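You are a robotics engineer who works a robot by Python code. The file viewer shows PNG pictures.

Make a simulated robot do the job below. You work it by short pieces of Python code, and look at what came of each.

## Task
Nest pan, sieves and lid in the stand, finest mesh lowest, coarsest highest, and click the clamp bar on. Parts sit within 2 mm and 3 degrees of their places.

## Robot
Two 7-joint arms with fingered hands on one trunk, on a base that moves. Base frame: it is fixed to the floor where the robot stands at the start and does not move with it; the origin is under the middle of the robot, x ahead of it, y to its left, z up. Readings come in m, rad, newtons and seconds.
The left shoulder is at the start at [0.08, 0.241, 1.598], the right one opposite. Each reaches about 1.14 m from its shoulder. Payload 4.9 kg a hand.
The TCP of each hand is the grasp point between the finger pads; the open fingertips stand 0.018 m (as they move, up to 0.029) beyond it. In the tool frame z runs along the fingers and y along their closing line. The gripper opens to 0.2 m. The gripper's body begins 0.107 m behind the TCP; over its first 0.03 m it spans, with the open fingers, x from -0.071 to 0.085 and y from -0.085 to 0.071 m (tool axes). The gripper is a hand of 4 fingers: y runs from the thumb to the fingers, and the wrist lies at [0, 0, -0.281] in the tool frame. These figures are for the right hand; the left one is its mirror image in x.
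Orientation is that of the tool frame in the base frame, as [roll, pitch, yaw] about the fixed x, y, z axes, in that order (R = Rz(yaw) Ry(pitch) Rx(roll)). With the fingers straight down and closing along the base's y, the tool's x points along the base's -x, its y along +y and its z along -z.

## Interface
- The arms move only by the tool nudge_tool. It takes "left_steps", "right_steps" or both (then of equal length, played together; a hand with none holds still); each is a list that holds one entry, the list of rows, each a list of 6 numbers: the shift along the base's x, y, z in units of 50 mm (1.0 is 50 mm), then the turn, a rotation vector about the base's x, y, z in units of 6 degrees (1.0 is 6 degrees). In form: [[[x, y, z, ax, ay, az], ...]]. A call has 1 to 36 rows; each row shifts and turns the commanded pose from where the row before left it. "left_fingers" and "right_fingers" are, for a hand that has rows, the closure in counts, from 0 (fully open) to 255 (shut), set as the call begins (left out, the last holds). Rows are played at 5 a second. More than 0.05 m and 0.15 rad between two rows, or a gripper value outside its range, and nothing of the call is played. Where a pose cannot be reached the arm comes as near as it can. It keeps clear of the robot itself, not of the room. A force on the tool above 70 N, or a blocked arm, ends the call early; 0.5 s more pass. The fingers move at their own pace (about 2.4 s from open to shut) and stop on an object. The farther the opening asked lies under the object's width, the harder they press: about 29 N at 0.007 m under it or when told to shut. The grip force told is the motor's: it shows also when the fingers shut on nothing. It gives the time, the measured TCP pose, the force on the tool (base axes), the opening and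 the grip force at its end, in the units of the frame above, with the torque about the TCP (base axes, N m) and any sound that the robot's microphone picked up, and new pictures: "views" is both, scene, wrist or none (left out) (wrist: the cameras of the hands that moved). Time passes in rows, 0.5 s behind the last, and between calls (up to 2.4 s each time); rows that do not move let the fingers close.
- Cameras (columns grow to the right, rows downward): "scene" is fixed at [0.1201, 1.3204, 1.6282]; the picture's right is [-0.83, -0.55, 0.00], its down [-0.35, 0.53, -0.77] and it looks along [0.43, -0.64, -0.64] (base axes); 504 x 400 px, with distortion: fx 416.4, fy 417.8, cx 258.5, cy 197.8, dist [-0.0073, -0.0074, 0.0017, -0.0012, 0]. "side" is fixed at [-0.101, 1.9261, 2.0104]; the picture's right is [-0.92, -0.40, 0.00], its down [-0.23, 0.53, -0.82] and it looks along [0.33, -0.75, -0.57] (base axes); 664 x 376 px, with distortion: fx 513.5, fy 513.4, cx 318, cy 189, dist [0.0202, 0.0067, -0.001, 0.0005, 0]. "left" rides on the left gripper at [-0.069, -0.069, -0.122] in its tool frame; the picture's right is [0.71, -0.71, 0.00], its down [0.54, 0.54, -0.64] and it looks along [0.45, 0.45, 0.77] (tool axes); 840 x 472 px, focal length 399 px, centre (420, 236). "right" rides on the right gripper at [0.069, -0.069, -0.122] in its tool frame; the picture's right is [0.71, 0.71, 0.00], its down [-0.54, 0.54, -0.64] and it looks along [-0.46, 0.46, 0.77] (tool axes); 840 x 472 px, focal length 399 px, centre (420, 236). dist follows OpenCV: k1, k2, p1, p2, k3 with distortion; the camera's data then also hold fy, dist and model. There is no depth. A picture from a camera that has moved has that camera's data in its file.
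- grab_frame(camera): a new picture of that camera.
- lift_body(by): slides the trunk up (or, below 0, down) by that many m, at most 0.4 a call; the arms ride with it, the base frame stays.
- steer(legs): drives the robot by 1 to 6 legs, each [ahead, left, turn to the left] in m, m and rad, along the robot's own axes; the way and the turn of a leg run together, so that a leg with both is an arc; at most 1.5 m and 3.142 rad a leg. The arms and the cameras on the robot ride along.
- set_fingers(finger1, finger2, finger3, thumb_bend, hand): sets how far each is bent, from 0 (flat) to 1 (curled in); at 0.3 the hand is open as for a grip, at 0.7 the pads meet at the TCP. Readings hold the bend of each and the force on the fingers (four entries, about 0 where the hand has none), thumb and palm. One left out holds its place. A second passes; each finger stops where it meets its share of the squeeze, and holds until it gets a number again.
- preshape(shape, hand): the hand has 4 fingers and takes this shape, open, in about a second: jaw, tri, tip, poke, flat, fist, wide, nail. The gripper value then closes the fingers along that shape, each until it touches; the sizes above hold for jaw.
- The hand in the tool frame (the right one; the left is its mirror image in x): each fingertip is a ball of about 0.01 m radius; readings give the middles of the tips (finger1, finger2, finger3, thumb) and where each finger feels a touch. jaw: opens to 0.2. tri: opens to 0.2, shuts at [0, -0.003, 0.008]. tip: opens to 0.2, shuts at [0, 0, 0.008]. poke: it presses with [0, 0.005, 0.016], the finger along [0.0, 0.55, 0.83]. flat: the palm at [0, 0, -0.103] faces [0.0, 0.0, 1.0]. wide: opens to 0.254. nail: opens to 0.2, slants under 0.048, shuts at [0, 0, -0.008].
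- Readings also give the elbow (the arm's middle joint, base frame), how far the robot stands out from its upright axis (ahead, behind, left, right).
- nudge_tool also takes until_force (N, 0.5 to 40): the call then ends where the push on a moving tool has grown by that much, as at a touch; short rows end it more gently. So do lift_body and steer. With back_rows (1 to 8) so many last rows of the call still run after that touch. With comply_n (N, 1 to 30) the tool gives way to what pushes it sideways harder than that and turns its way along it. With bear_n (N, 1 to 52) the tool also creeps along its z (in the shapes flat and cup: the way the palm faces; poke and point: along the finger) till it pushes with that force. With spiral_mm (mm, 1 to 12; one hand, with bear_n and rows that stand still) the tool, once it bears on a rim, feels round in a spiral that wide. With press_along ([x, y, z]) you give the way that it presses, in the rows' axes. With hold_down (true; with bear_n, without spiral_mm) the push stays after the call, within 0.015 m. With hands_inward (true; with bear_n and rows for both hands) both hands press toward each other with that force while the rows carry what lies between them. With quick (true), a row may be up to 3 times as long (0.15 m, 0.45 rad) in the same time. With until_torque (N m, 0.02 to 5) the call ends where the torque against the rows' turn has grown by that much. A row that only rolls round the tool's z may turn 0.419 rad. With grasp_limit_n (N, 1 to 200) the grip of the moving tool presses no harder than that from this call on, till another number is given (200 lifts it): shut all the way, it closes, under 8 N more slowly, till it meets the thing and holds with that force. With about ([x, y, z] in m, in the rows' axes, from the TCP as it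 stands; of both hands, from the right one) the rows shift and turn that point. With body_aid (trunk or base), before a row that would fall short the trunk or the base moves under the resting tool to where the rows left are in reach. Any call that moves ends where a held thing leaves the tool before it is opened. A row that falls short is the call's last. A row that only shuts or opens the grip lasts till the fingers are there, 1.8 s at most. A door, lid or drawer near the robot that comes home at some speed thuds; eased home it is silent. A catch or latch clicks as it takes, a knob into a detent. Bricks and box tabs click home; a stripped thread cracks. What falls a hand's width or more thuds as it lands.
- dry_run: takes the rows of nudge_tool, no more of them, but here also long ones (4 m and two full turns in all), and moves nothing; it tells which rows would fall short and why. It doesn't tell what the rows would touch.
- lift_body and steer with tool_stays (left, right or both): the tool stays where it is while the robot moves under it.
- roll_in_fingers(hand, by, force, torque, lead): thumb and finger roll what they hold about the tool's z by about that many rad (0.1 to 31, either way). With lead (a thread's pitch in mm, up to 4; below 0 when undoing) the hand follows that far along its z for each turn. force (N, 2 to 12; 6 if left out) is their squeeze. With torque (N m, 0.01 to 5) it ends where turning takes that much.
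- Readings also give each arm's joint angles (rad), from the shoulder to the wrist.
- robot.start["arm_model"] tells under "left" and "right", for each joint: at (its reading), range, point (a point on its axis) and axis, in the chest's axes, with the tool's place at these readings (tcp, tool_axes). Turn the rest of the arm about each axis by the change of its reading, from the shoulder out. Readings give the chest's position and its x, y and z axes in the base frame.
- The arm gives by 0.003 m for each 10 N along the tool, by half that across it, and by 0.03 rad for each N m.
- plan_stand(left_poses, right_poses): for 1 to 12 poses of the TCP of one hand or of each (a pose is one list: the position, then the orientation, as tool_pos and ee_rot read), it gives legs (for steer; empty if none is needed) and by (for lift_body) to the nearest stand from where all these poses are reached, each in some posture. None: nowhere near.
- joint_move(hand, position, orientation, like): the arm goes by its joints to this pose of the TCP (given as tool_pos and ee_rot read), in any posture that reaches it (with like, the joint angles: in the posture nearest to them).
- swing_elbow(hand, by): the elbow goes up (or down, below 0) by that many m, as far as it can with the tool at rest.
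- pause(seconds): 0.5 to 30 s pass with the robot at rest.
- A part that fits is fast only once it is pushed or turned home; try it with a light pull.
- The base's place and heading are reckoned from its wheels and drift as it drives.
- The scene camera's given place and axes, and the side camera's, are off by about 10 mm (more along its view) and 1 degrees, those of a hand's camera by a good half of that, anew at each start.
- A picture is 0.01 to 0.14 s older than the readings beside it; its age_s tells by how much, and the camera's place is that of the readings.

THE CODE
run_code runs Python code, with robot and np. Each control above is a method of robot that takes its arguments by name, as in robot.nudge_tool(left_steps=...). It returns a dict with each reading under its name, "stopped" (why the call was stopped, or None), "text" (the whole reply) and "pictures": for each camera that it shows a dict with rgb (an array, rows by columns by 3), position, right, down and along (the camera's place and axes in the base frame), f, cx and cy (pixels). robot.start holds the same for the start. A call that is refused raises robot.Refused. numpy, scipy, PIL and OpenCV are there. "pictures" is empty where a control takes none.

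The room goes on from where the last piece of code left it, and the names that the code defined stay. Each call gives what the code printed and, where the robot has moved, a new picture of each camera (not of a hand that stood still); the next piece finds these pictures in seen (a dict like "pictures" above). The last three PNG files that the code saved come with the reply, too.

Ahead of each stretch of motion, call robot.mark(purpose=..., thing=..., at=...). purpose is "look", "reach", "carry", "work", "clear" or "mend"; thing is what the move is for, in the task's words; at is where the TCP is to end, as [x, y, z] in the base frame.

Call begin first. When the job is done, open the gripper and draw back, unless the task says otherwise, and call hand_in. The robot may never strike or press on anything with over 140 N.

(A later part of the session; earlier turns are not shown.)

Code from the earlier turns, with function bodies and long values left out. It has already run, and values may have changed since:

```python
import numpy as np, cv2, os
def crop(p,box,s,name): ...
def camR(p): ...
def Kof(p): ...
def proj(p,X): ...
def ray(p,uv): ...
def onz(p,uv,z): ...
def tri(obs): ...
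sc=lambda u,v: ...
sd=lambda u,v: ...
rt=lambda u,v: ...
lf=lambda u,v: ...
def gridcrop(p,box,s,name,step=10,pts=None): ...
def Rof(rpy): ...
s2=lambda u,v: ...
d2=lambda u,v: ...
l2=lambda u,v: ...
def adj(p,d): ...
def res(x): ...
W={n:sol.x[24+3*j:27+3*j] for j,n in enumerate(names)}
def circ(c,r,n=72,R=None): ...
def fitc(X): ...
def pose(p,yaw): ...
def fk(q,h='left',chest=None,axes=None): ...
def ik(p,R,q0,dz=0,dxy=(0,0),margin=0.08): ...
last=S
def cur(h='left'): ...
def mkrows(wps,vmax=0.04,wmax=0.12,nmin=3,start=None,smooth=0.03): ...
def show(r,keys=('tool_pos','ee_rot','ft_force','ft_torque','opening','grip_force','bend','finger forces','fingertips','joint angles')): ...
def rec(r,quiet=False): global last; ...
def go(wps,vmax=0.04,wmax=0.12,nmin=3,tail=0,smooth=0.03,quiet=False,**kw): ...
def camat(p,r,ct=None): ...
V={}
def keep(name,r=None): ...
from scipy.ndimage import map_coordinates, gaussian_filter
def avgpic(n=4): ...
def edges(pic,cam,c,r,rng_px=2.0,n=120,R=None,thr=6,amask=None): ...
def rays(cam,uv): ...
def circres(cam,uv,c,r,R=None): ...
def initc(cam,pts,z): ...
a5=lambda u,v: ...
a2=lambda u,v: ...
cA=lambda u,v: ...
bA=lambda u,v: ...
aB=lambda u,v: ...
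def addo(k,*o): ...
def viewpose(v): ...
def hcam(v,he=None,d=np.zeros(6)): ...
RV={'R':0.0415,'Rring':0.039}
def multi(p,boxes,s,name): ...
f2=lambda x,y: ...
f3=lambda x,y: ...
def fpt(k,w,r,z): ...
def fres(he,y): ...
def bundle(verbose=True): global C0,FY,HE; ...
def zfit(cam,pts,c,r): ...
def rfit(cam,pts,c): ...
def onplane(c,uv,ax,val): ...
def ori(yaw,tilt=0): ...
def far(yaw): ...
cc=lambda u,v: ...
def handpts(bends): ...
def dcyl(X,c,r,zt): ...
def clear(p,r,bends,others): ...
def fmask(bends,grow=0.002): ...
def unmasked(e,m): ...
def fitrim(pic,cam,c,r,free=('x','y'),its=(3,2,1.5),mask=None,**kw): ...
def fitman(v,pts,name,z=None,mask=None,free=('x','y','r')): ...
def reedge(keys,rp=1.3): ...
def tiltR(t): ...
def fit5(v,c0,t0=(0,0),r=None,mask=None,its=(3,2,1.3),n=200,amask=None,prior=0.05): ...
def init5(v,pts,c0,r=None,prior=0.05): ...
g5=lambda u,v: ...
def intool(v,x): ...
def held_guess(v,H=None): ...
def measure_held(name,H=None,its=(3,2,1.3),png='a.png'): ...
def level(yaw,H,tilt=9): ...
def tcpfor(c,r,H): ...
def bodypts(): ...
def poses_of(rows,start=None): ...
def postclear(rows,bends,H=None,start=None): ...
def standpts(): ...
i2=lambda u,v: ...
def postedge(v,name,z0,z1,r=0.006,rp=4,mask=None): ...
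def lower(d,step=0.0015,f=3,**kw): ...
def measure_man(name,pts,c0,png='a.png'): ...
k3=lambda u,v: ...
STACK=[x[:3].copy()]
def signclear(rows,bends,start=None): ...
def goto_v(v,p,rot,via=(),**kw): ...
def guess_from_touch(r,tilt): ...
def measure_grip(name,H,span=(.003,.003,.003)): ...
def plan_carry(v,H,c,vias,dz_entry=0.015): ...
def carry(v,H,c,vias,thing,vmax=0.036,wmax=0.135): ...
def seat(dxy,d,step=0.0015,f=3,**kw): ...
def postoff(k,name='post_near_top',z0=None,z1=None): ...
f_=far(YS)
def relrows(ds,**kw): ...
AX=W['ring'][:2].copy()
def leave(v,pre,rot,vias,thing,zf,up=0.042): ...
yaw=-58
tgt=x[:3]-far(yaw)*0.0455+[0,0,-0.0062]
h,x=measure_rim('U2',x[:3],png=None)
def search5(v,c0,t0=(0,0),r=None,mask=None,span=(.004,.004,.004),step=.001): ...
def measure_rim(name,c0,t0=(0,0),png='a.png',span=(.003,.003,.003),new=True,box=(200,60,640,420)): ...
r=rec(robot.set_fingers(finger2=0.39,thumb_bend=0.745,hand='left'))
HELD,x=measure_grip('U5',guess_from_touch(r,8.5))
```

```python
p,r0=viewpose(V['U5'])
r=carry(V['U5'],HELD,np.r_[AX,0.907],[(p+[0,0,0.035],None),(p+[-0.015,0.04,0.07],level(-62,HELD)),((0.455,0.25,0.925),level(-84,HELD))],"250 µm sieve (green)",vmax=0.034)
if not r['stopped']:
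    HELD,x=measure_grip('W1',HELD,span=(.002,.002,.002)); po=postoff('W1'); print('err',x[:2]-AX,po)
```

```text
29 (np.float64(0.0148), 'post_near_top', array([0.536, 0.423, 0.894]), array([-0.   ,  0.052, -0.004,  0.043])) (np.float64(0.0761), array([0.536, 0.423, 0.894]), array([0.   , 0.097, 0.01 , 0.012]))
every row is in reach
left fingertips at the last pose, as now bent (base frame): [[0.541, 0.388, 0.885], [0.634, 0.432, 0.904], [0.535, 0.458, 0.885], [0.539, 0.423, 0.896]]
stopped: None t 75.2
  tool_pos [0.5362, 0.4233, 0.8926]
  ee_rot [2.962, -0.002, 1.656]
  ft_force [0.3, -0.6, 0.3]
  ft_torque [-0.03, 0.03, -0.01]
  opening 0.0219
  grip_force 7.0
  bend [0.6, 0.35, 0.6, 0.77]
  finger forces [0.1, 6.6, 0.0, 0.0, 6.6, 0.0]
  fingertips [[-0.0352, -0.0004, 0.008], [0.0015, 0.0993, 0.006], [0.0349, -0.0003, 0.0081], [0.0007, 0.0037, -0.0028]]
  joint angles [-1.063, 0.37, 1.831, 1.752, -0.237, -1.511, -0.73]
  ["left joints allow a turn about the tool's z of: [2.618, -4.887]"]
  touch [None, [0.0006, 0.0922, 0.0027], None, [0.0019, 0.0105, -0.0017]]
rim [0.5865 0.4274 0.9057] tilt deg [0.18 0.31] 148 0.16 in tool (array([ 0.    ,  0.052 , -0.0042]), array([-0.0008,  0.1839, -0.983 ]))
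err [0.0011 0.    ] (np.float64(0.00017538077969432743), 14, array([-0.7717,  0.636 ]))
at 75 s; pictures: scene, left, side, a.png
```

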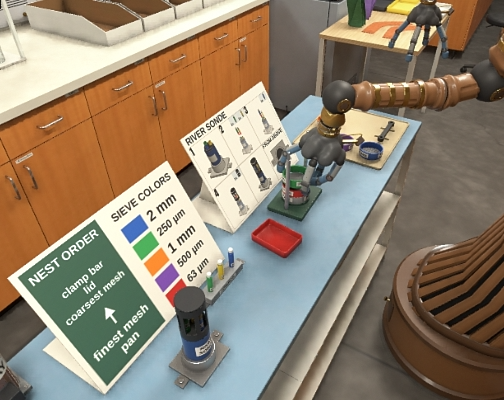

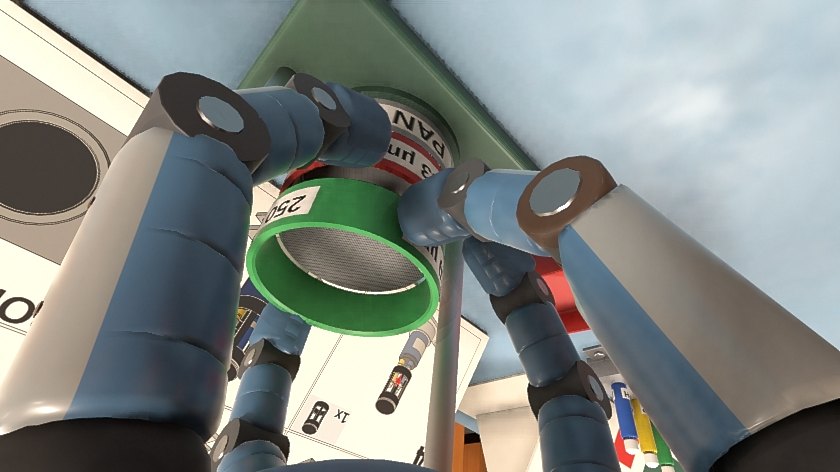

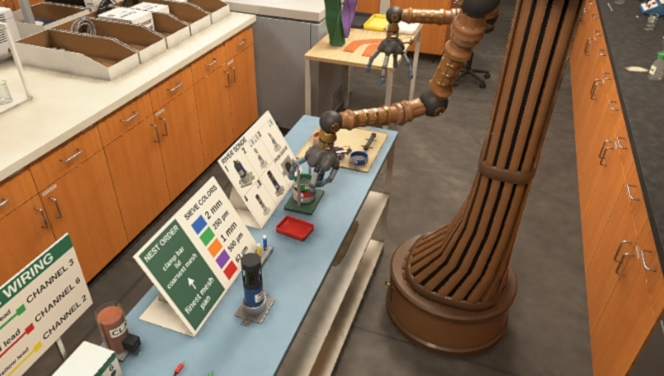

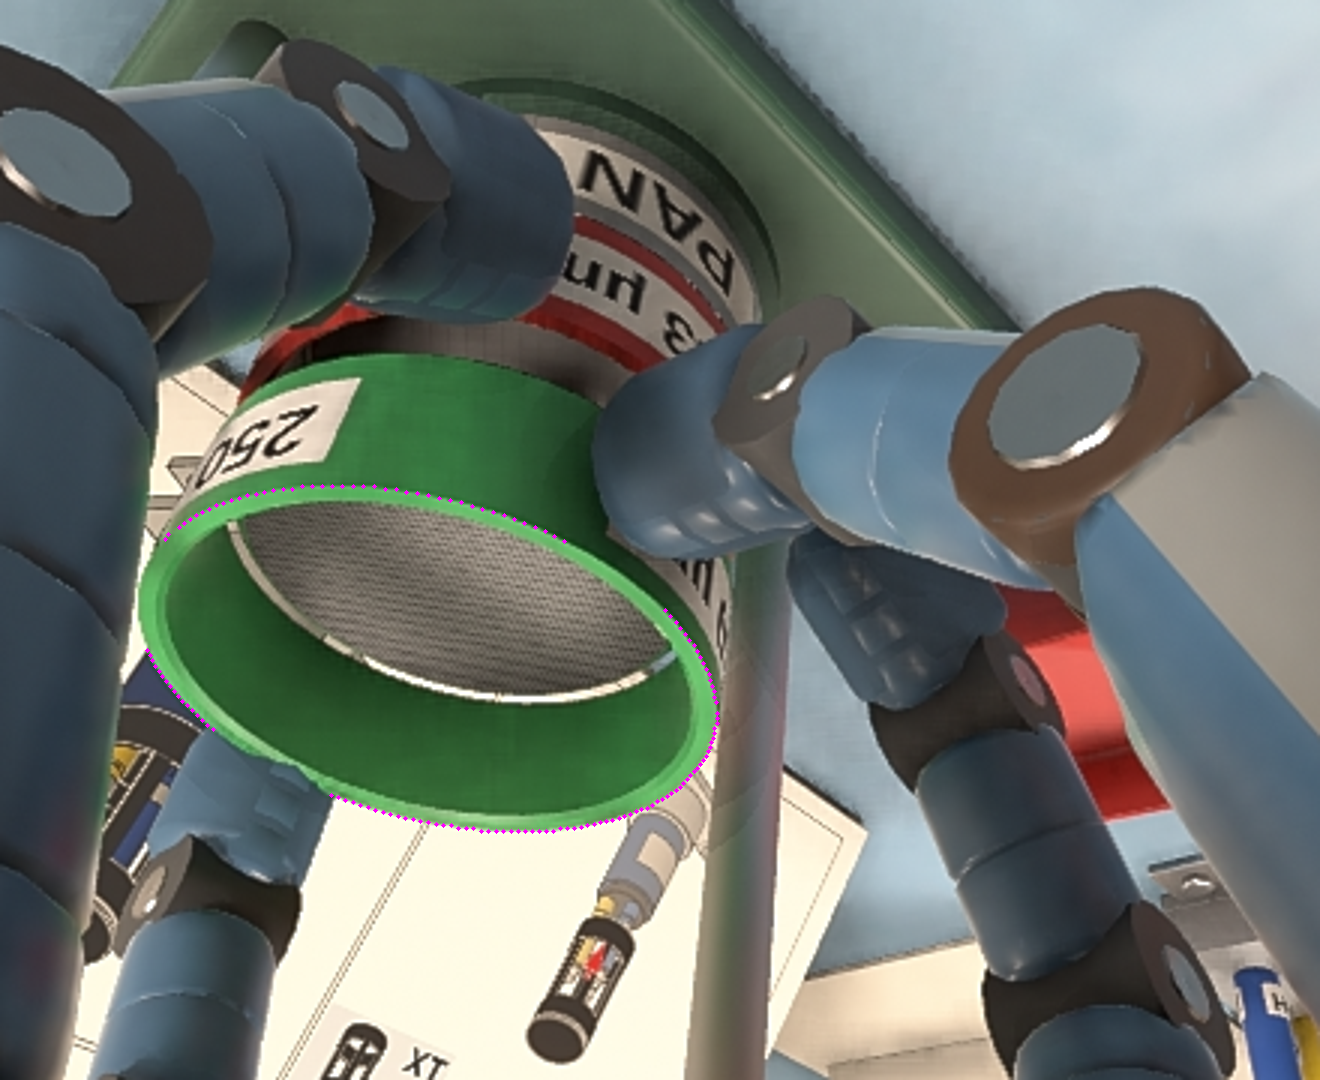

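```python
r=seat([-0.0005,0.0001],0.017)
HELD,x=measure_grip('W2',HELD,span=(.002,.002,.002)); print('err',x[:2]-AX,'dz',x[2]-STACK[-1][2],postoff('W2'))
```

```text
stopped: stopped in row 12 (left hand): the force on the tool changed by as much as was asked; the commanded pose now lies on the row's line, as far along as the tool got t 78.1
  tool_pos [0.5353, 0.4229, 0.8806]
  ee_rot [2.961, -0.003, 1.653]
  ft_force [-0.7, 0.2, 1.3]
  ft_torque [0.03, -0.03, -0.02]
  opening 0.0221
  grip_force 7.7
  bend [0.6, 0.34, 0.6, 0.75]
  finger forces [0.0, 7.3, 0.0, 0.1, 7.0, 0.0]
  fingertips [[-0.0352, -0.0004, 0.008], [0.0015, 0.0993, 0.006], [0.0349, -0.0003, 0.0081], [0.0005, 0.0039, -0.0036]]
  joint angles [-1.068, 0.365, 1.845, 1.724, -0.23, -1.48, -0.73]
  ["left joints allow a turn about the tool's z of: [2.618, -4.887]", "stopped in row 12 (left hand): the force on the tool changed by as much as was asked; the commanded pose now lies on the row's line, as far along as the tool got"]
  touch [None, [0.0003, 0.0926, 0.0031], None, [0.0004, 0.0117, -0.0022]]
rim [0.5866 0.4277 0.8933] tilt deg [-0.17 -0.05] 154 0.18 in tool (array([ 0.0001,  0.0527, -0.0046]), array([ 0.006 ,  0.1785, -0.9839]))
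err [0.0011 0.0003] dz 0.02381687748801664 (np.float64(-0.0005680001539321734), 13, array([-0.769 ,  0.6392]))
at 78 s; pictures: scene, left, side, a.png
```

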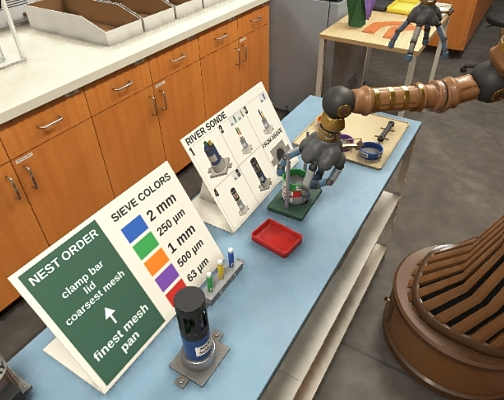

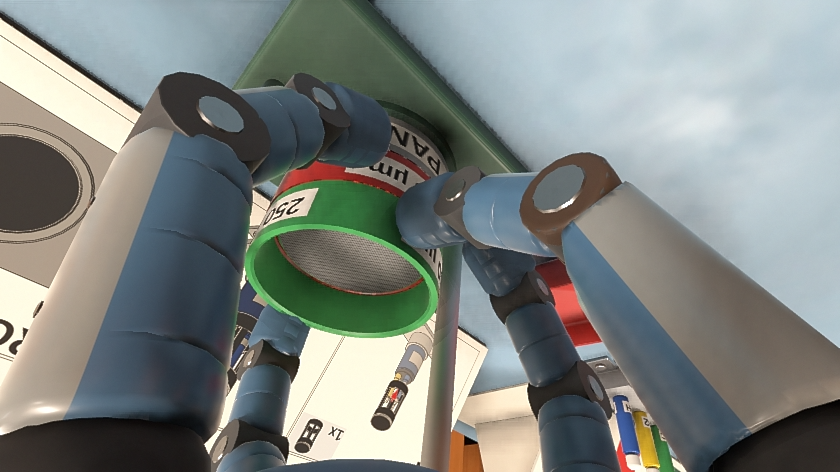

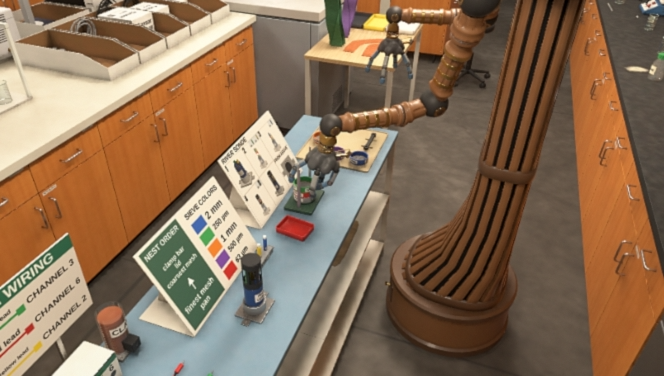

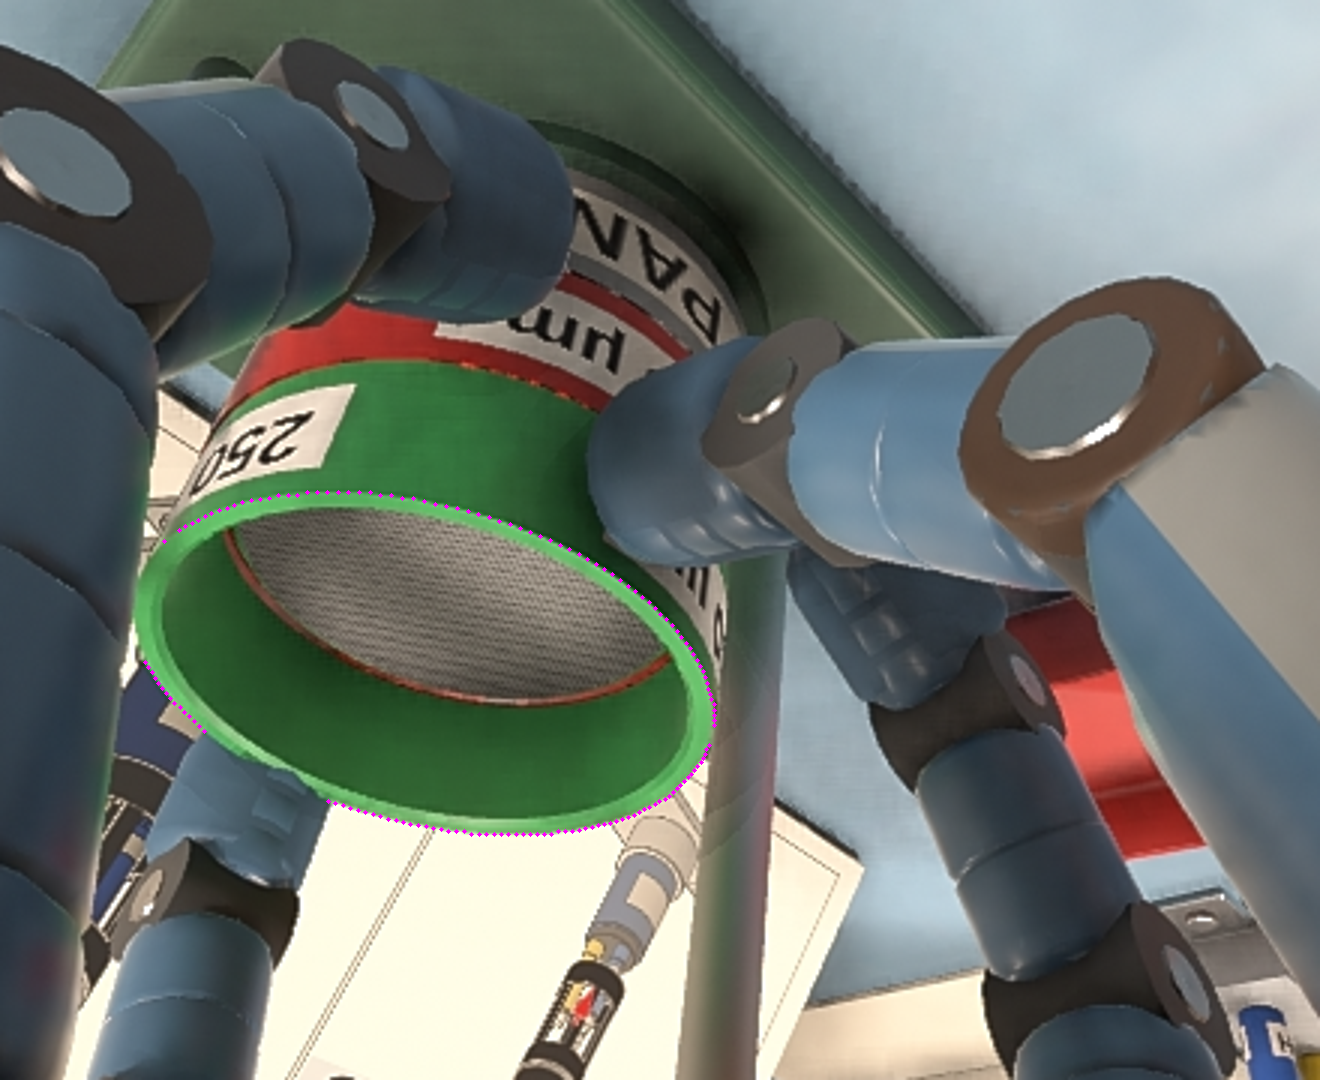

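```python
robot.mark(purpose="clear",thing="250 µm sieve (green)",at=[0.44,0.405,0.93])
r=rec(robot.set_fingers(finger2=0.31,thumb_bend=0.67,hand='left')); print(r.get('left_touch'))
h,x=measure_rim('W3',x[:3],span=(.0025,.002,.0015)); po=postoff('W3'); print('err',x[:2]-AX-po[0]*po[2],'dz',x[2]-STACK[-1][2],po)
```

```text
stopped: None t 79.3
  tool_pos [0.5352, 0.4229, 0.8805]
  ee_rot [2.963, -0.003, 1.656]
  ft_force [-0.6, -0.1, 0.4]
  ft_torque [0.0, 0.02, 0.0]
  opening 0.0223
  grip_force 0.0
  bend [0.6, 0.33, 0.6, 0.68]
  finger forces [0.0, 0.0, 0.1, 0.1, 0.0, 0.0]
  fingertips [[-0.0352, -0.0004, 0.008], [0.0018, 0.1015, 0.0079], [0.0349, -0.0003, 0.0081], [0.0, -0.0126, 0.0052]]
  joint angles [-1.066, 0.365, 1.843, 1.723, -0.232, -1.482, -0.73]
None
rim [0.5828 0.427  0.8934] tilt deg [-0.19  0.07] 162 0.18 in tool (array([-0.0003,  0.0491, -0.0056]), array([ 0.0061,  0.179 , -0.9838]))
err [-0.0031 -0.    ] dz 0.02392593852723368 (np.float64(-0.0004998807465080511), 13, array([-0.7693,  0.6389]))
at 79 s; pictures: scene, side, a.png
```

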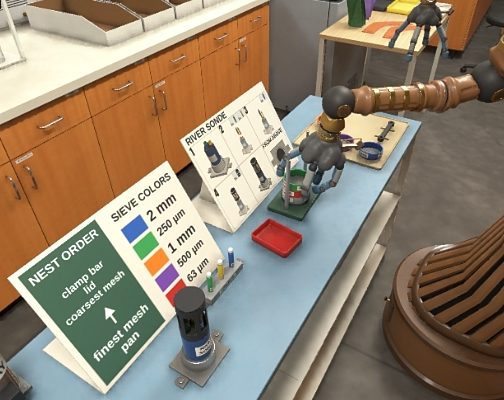

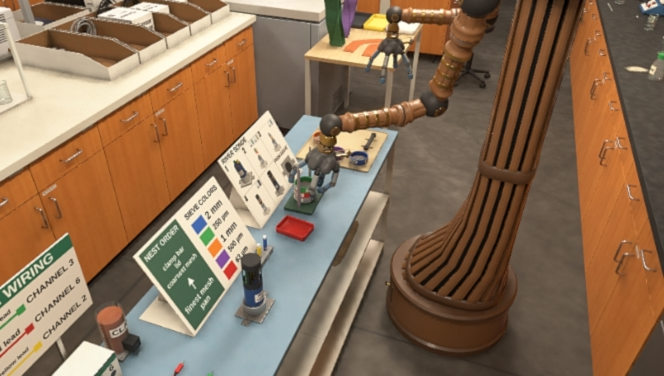

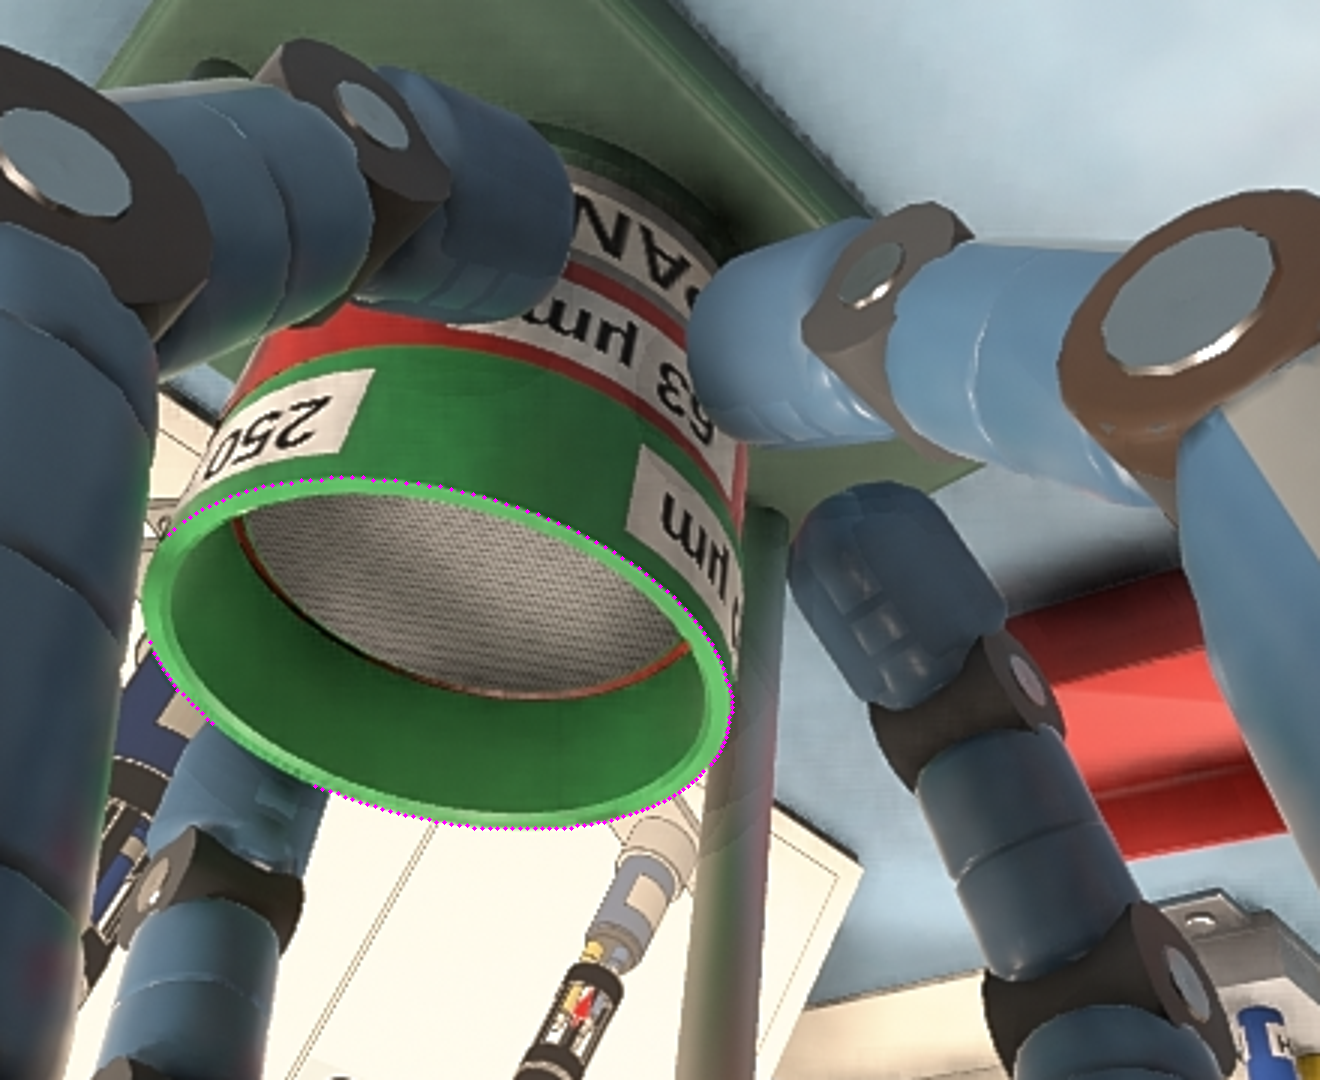

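```python
robot.mark(purpose="mend",thing="250 µm sieve (green)",at=[0.548,0.424,0.878])
ds=[f_*0.003+[0,0,-0.001]]*3+[f_*0.0013]*3
print(postclear([list(d/0.05)+[0,0,0] for d in ds],last['left_bend']))
r=relrows(ds,until_force=4)
h,x=measure_rim('W4',x[:3]+[0.0015,0,0],span=(.0025,.002,.0015)); po=postoff('W4'); print('err',x[:2]-AX-po[0]*po[2],'dz',x[2]-STACK[-1][2],po)
```

```text
(np.float64(0.009), 'post_far_top', array([0.548, 0.424, 0.878]), array([-0.05 ,  0.05 , -0.103,  0.   ]))
stopped: None t 80.8
  tool_pos [0.5491, 0.4254, 0.8771]
  ee_rot [2.963, -0.002, 1.656]
  ft_force [-0.2, -0.5, 0.5]
  ft_torque [-0.03, 0.01, -0.01]
  opening 0.024
  grip_force 0.3
  bend [0.6, 0.31, 0.6, 0.67]
  finger forces [0.2, 0.0, 0.1, 0.0, 0.0, 0.0]
  fingertips [[-0.0352, -0.0004, 0.008], [0.0003, 0.1078, 0.0084], [0.0349, -0.0003, 0.0081], [0.0002, -0.0176, 0.0082]]
  joint angles [-1.002, 0.36, 1.766, 1.684, -0.236, -1.471, -0.71]
  ["left joints allow a turn about the tool's z of: [3.84, -4.887]"]
  touch None
rim [0.5849 0.4284 0.8939] tilt deg [-0.13 -0.07] 190 0.21 in tool (array([-0.0005,  0.0386, -0.0105]), array([ 0.0048,  0.1776, -0.9841]))
err [-0.0002  0.0008] dz 0.024431473965372597 (np.float64(0.00047161055524781785), 11, array([-0.7992,  0.601 ]))
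at 81 s; pictures: scene, left, side, a.png
```

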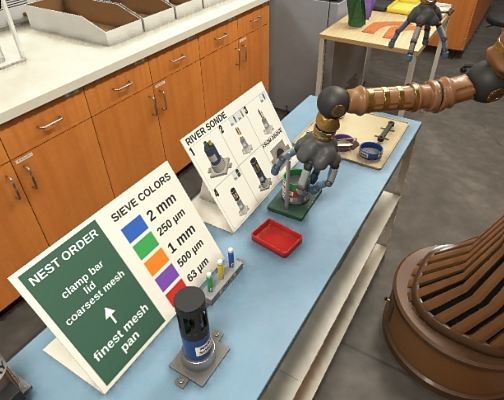

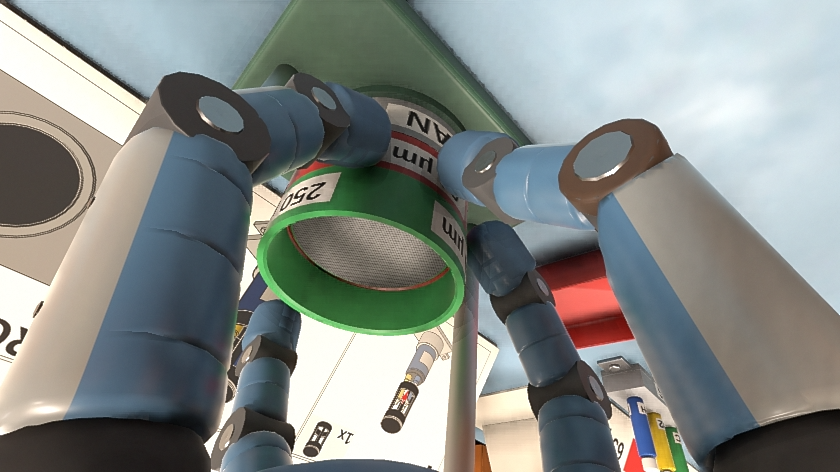

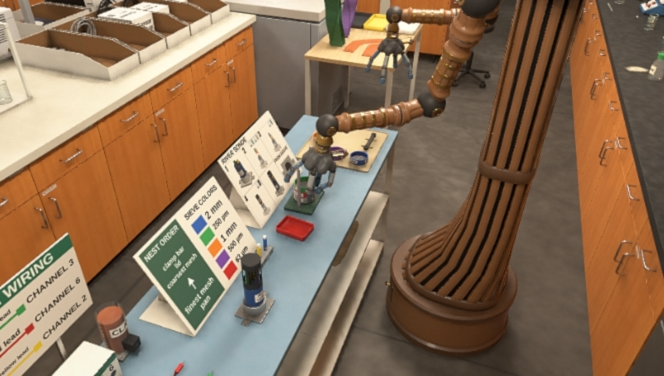

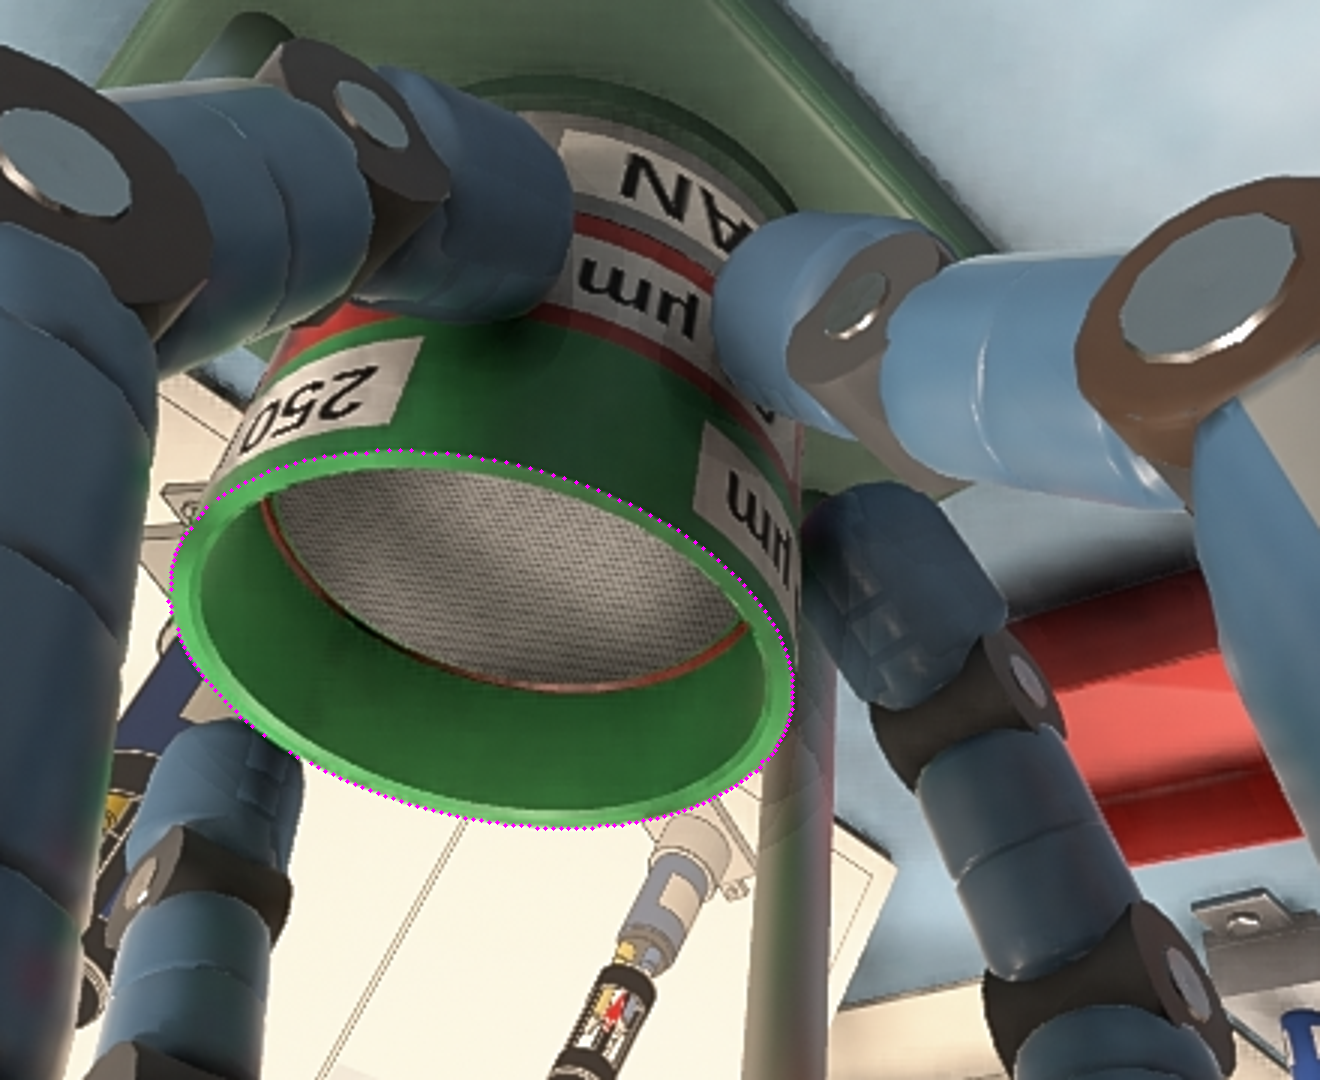

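```python
STACK.append(x[:3].copy())
p,r0=viewpose(V['W4'])
rows=[[float(a) for a in -f_*0.004/0.05]+[0.,0.,0.]]
rows+=mkrows([(p-f_*0.008+[0,0,0.046],None),(p-f_*0.105+[0,-0.01,0.054],None),((0.455,0.28,0.93),ori(-92,5))],0.04,0.135,start=(p-f_*0.004,r0),smooth=0.018)
print(len(rows),postclear(rows,last['left_bend'],start=(p,r0)))
robot.mark(purpose="clear",thing="250 µm sieve (green)",at=[0.455,0.28,0.93])
r=rec(robot.nudge_tool(left_steps=[rows]))
v=keep('X1'); v['pic']=avgpic(3); c=hcam(v)
pp=np.vstack([circ(np.r_[AX,z],RV['R'],36) for z in (0.8461,0.8695,0.8935)]+[standpts()[40:]])
gridcrop(v['pic'],(280,200,560,472),4,'a.png',pts=proj(c,pp))
```

```text
10 (np.float64(0.0072), 'post_near_top', array([0.549, 0.426, 0.877]), array([ 0.05 ,  0.05 , -0.103,  0.   ]))
stopped: None t 83.3
  tool_pos [0.4542, 0.2771, 0.9304]
  ee_rot [3.058, 0.002, 1.537]
  ft_force [0.2, -0.4, 0.0]
  ft_torque [-0.01, 0.0, 0.03]
  opening 0.024
  grip_force 0.0
  bend [0.6, 0.31, 0.6, 0.67]
  finger forces [0.1, 0.1, 0.1, 0.0, 0.1, 0.0]
  fingertips [[-0.0352, -0.0004, 0.008], [0.0003, 0.1078, 0.0084], [0.0349, -0.0003, 0.0081], [0.0002, -0.0176, 0.0082]]
  joint angles [-1.503, 0.648, 2.187, 2.039, -0.445, -1.566, -0.853]
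  ["left joints allow a turn about the tool's z of: [2.443, -4.887]"]
at 83 s; pictures: scene, left, side, a.png
```

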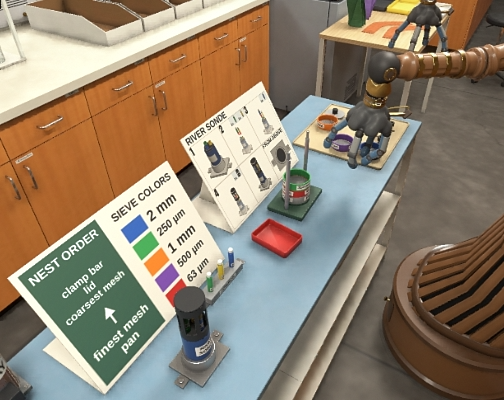

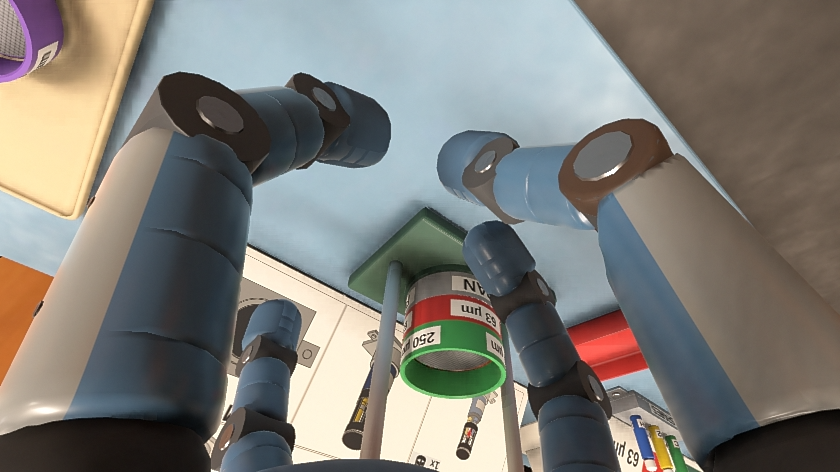

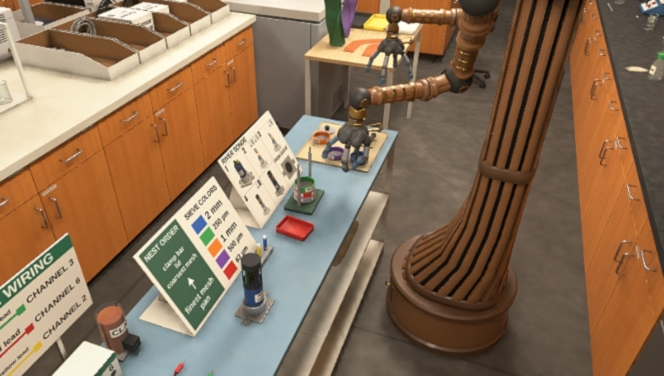

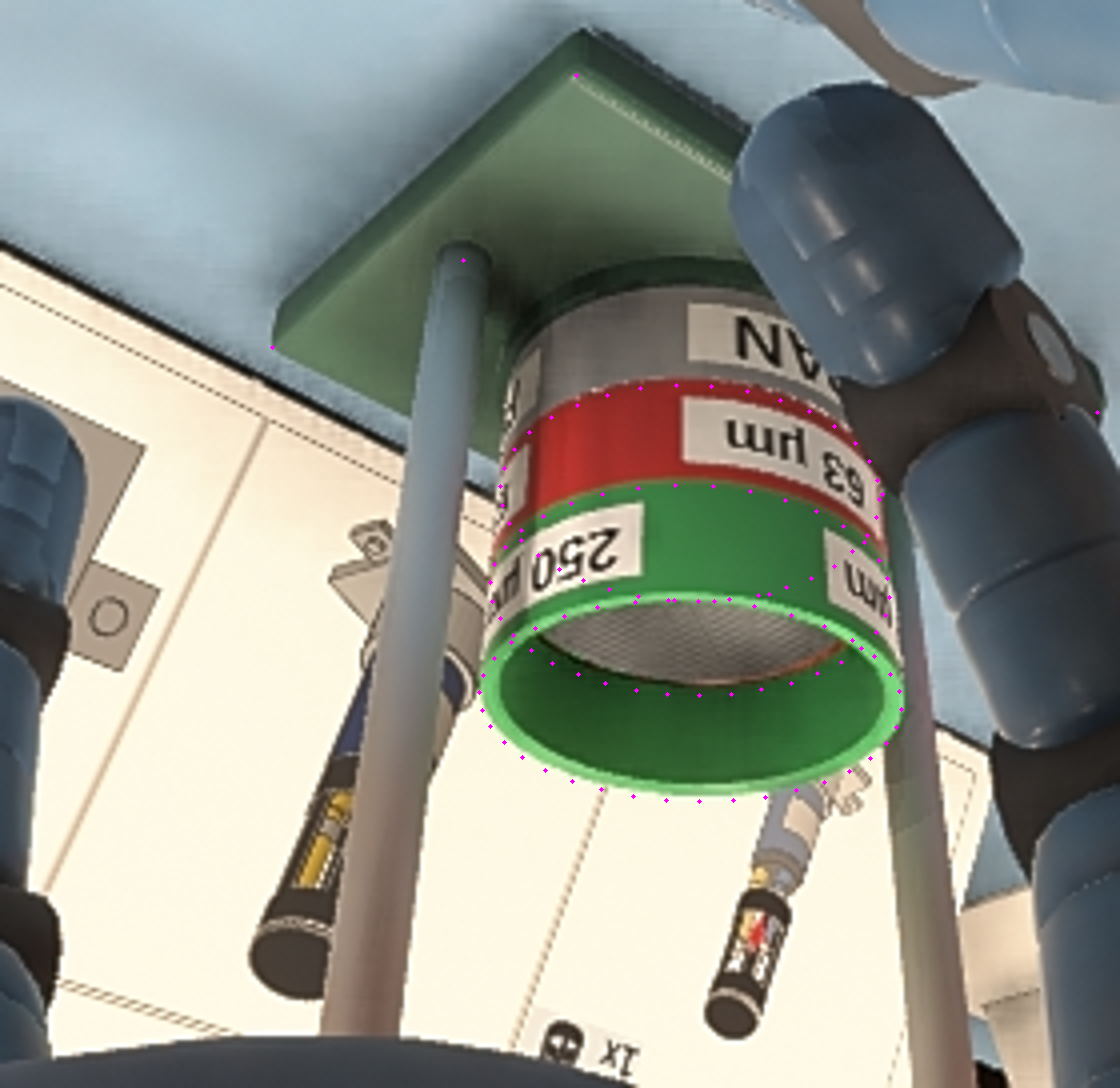

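```python
YC=-130
pre=np.r_[W['purple'][:2],0.876]
print(clear(np.r_[pre[:2],0.839],ori(YC),[.47]*4,['blue','orange']))
robot.mark(purpose="reach",thing="500 µm sieve (purple)",at=[float(pre[0]),float(pre[1]),0.839])
r=goto_v(V['X1'],pre,ori(YC),via=[(pre+[-0.02,0.03,0.02],ori(YC+5))],vmax=0.03,left_fingers=112,grasp_limit_n=8)
h,x=measure_rim('Y1',W['purple']); print(x[:3]-W['purple'])
```

```text
{'blue': np.float64(0.019269642363795466), 'orange': np.float64(0.025127697910652773)}
stopped: None t 85.8
  tool_pos [0.5951, 0.0653, 0.8751]
  ee_rot [-3.136, 0.005, 0.877]
  ft_force [-0.5, -0.3, -0.4]
  ft_torque [0.01, 0.02, 0.01]
  opening 0.1123
  grip_force 0.0
  bend [0.48, 0.48, 0.48, 0.47]
  finger forces [0.0, 0.0, 0.0, 0.0, 0.0, 0.0]
  fingertips [[-0.0659, -0.0001, 0.0078], [0.0006, 0.0665, 0.0085], [0.0657, -0.0002, 0.0075], [0.0002, -0.0658, 0.0081]]
  joint angles [-1.292, 0.616, 1.576, 1.452, -0.616, -1.477, -0.909]
  ["left joints allow a turn about the tool's z of: [2.443, -4.363]"]
  touch None
rim [0.5952 0.0662 0.8329] tilt deg [-0.09 -0.17] 195 0.18 in tool (array([ 0.0006, -0.0008,  0.0412]), array([-0.0051, -0.0083, -1.    ]))
[ 0.0002  0.0009 -0.0014]
at 86 s; pictures: scene, left, side, a.png
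```

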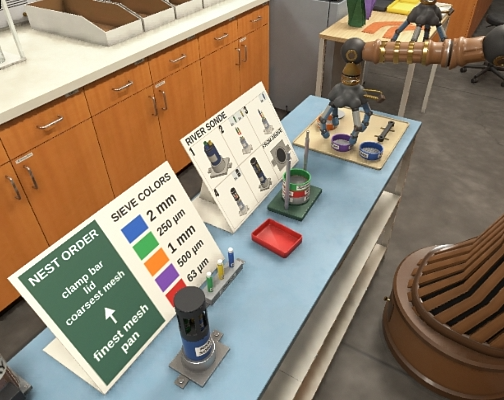

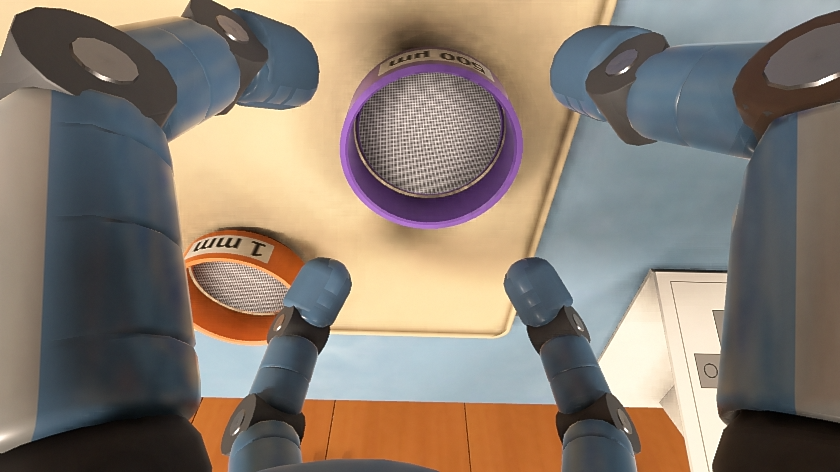

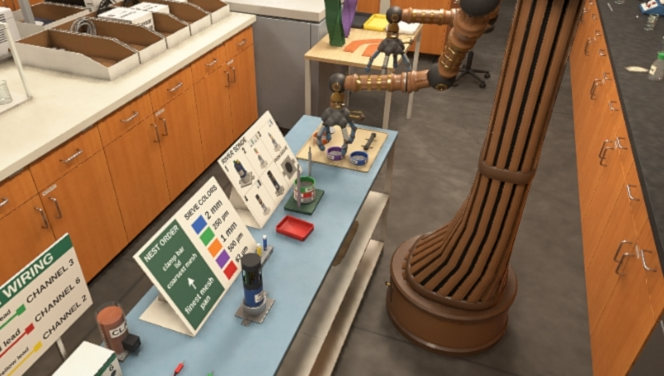

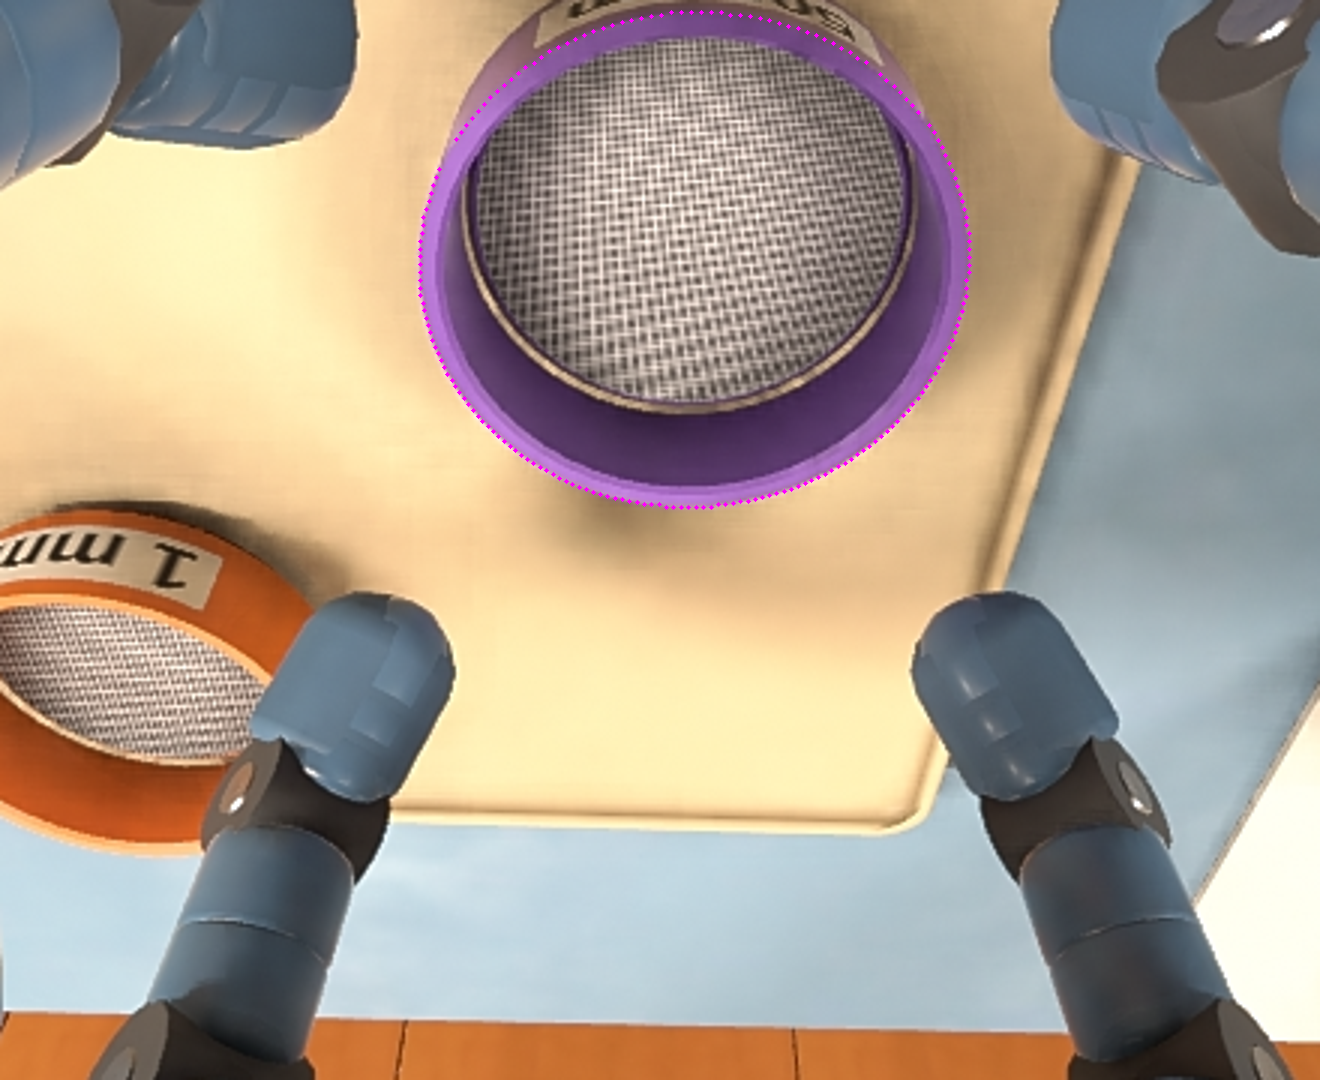

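```python
def close(c=255,n=1,**kw):
    r=rec(robot.nudge_tool(left_steps=[[[0.]*6]*n],left_fingers=c,**kw)); print('  touch',r.get('left_touch')); return r
r=goto_v(V['Y1'],x[:3]+[0,0,0.002],ori(YC),vmax=0.012,tail=0)
h,x=measure_rim('Y2',x[:3],png=None)
if np.abs(h[0][:2]).max()<0.003:
    r=close(175,grasp_limit_n=8)
    HELD,x=measure_grip('Y3',h)
```

```text
stopped: None t 87.3
  tool_pos [0.595, 0.0656, 0.8357]
  ee_rot [-3.14, -0.002, 0.869]
  ft_force [0.4, -0.1, -0.7]
  ft_torque [0.01, 0.0, 0.01]
  opening 0.1123
  grip_force 0.1
  bend [0.48, 0.48, 0.48, 0.47]
  finger forces [0.1, 0.0, 0.1, 0.0, 0.0, 0.1]
  fingertips [[-0.0659, -0.0001, 0.0078], [0.0006, 0.0665, 0.0085], [0.0657, -0.0002, 0.0075], [0.0002, -0.0658, 0.0081]]
  joint angles [-1.269, 0.585, 1.567, 1.358, -0.595, -1.391, -0.883]
  ["left joints allow a turn about the tool's z of: [2.443, -4.363]"]
  touch None
rim [0.5954 0.0662 0.833 ] tilt deg [-0.09 -0.07] 189 0.16 in tool (array([0.0006, 0.0003, 0.0023]), array([ 0.0036, -0.0034, -1.    ]))
stopped: None t 88.8
  tool_pos [0.5951, 0.0657, 0.8359]
  ee_rot [-3.14, -0.002, 0.869]
  ft_force [-0.2, -0.5, -0.6]
  ft_torque [0.0, 0.02, -0.01]
  opening 0.0797
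  grip_force 7.9
  bend [0.55, 0.55, 0.55, 0.54]
  finger forces [6.5, 6.0, 6.3, 0.1, 5.4, 0.1]
  fingertips [[-0.0481, -0.0009, 0.008], [0.0003, 0.0485, 0.0076], [0.0485, 0.0003, 0.0079], [0.0005, -0.0495, 0.0068]]
  joint angles [-1.269, 0.585, 1.569, 1.36, -0.595, -1.391, -0.883]
  ["left joints allow a turn about the tool's z of: [2.443, -4.363]"]
  touch [[-0.0408, -0.002, 0.0079], [-0.0009, 0.0398, 0.0075], [0.0409, 0.0007, 0.0084], [0.0008, -0.0405, 0.0079]]
rim [0.5943 0.0663 0.8336] tilt deg [-0.1  -0.05] 141 0.16 in tool (array([-0.0002, -0.0007,  0.0019]), array([ 0.004 , -0.0027, -1.    ]))
at 89 s; pictures: scene, left, side, a.png
```

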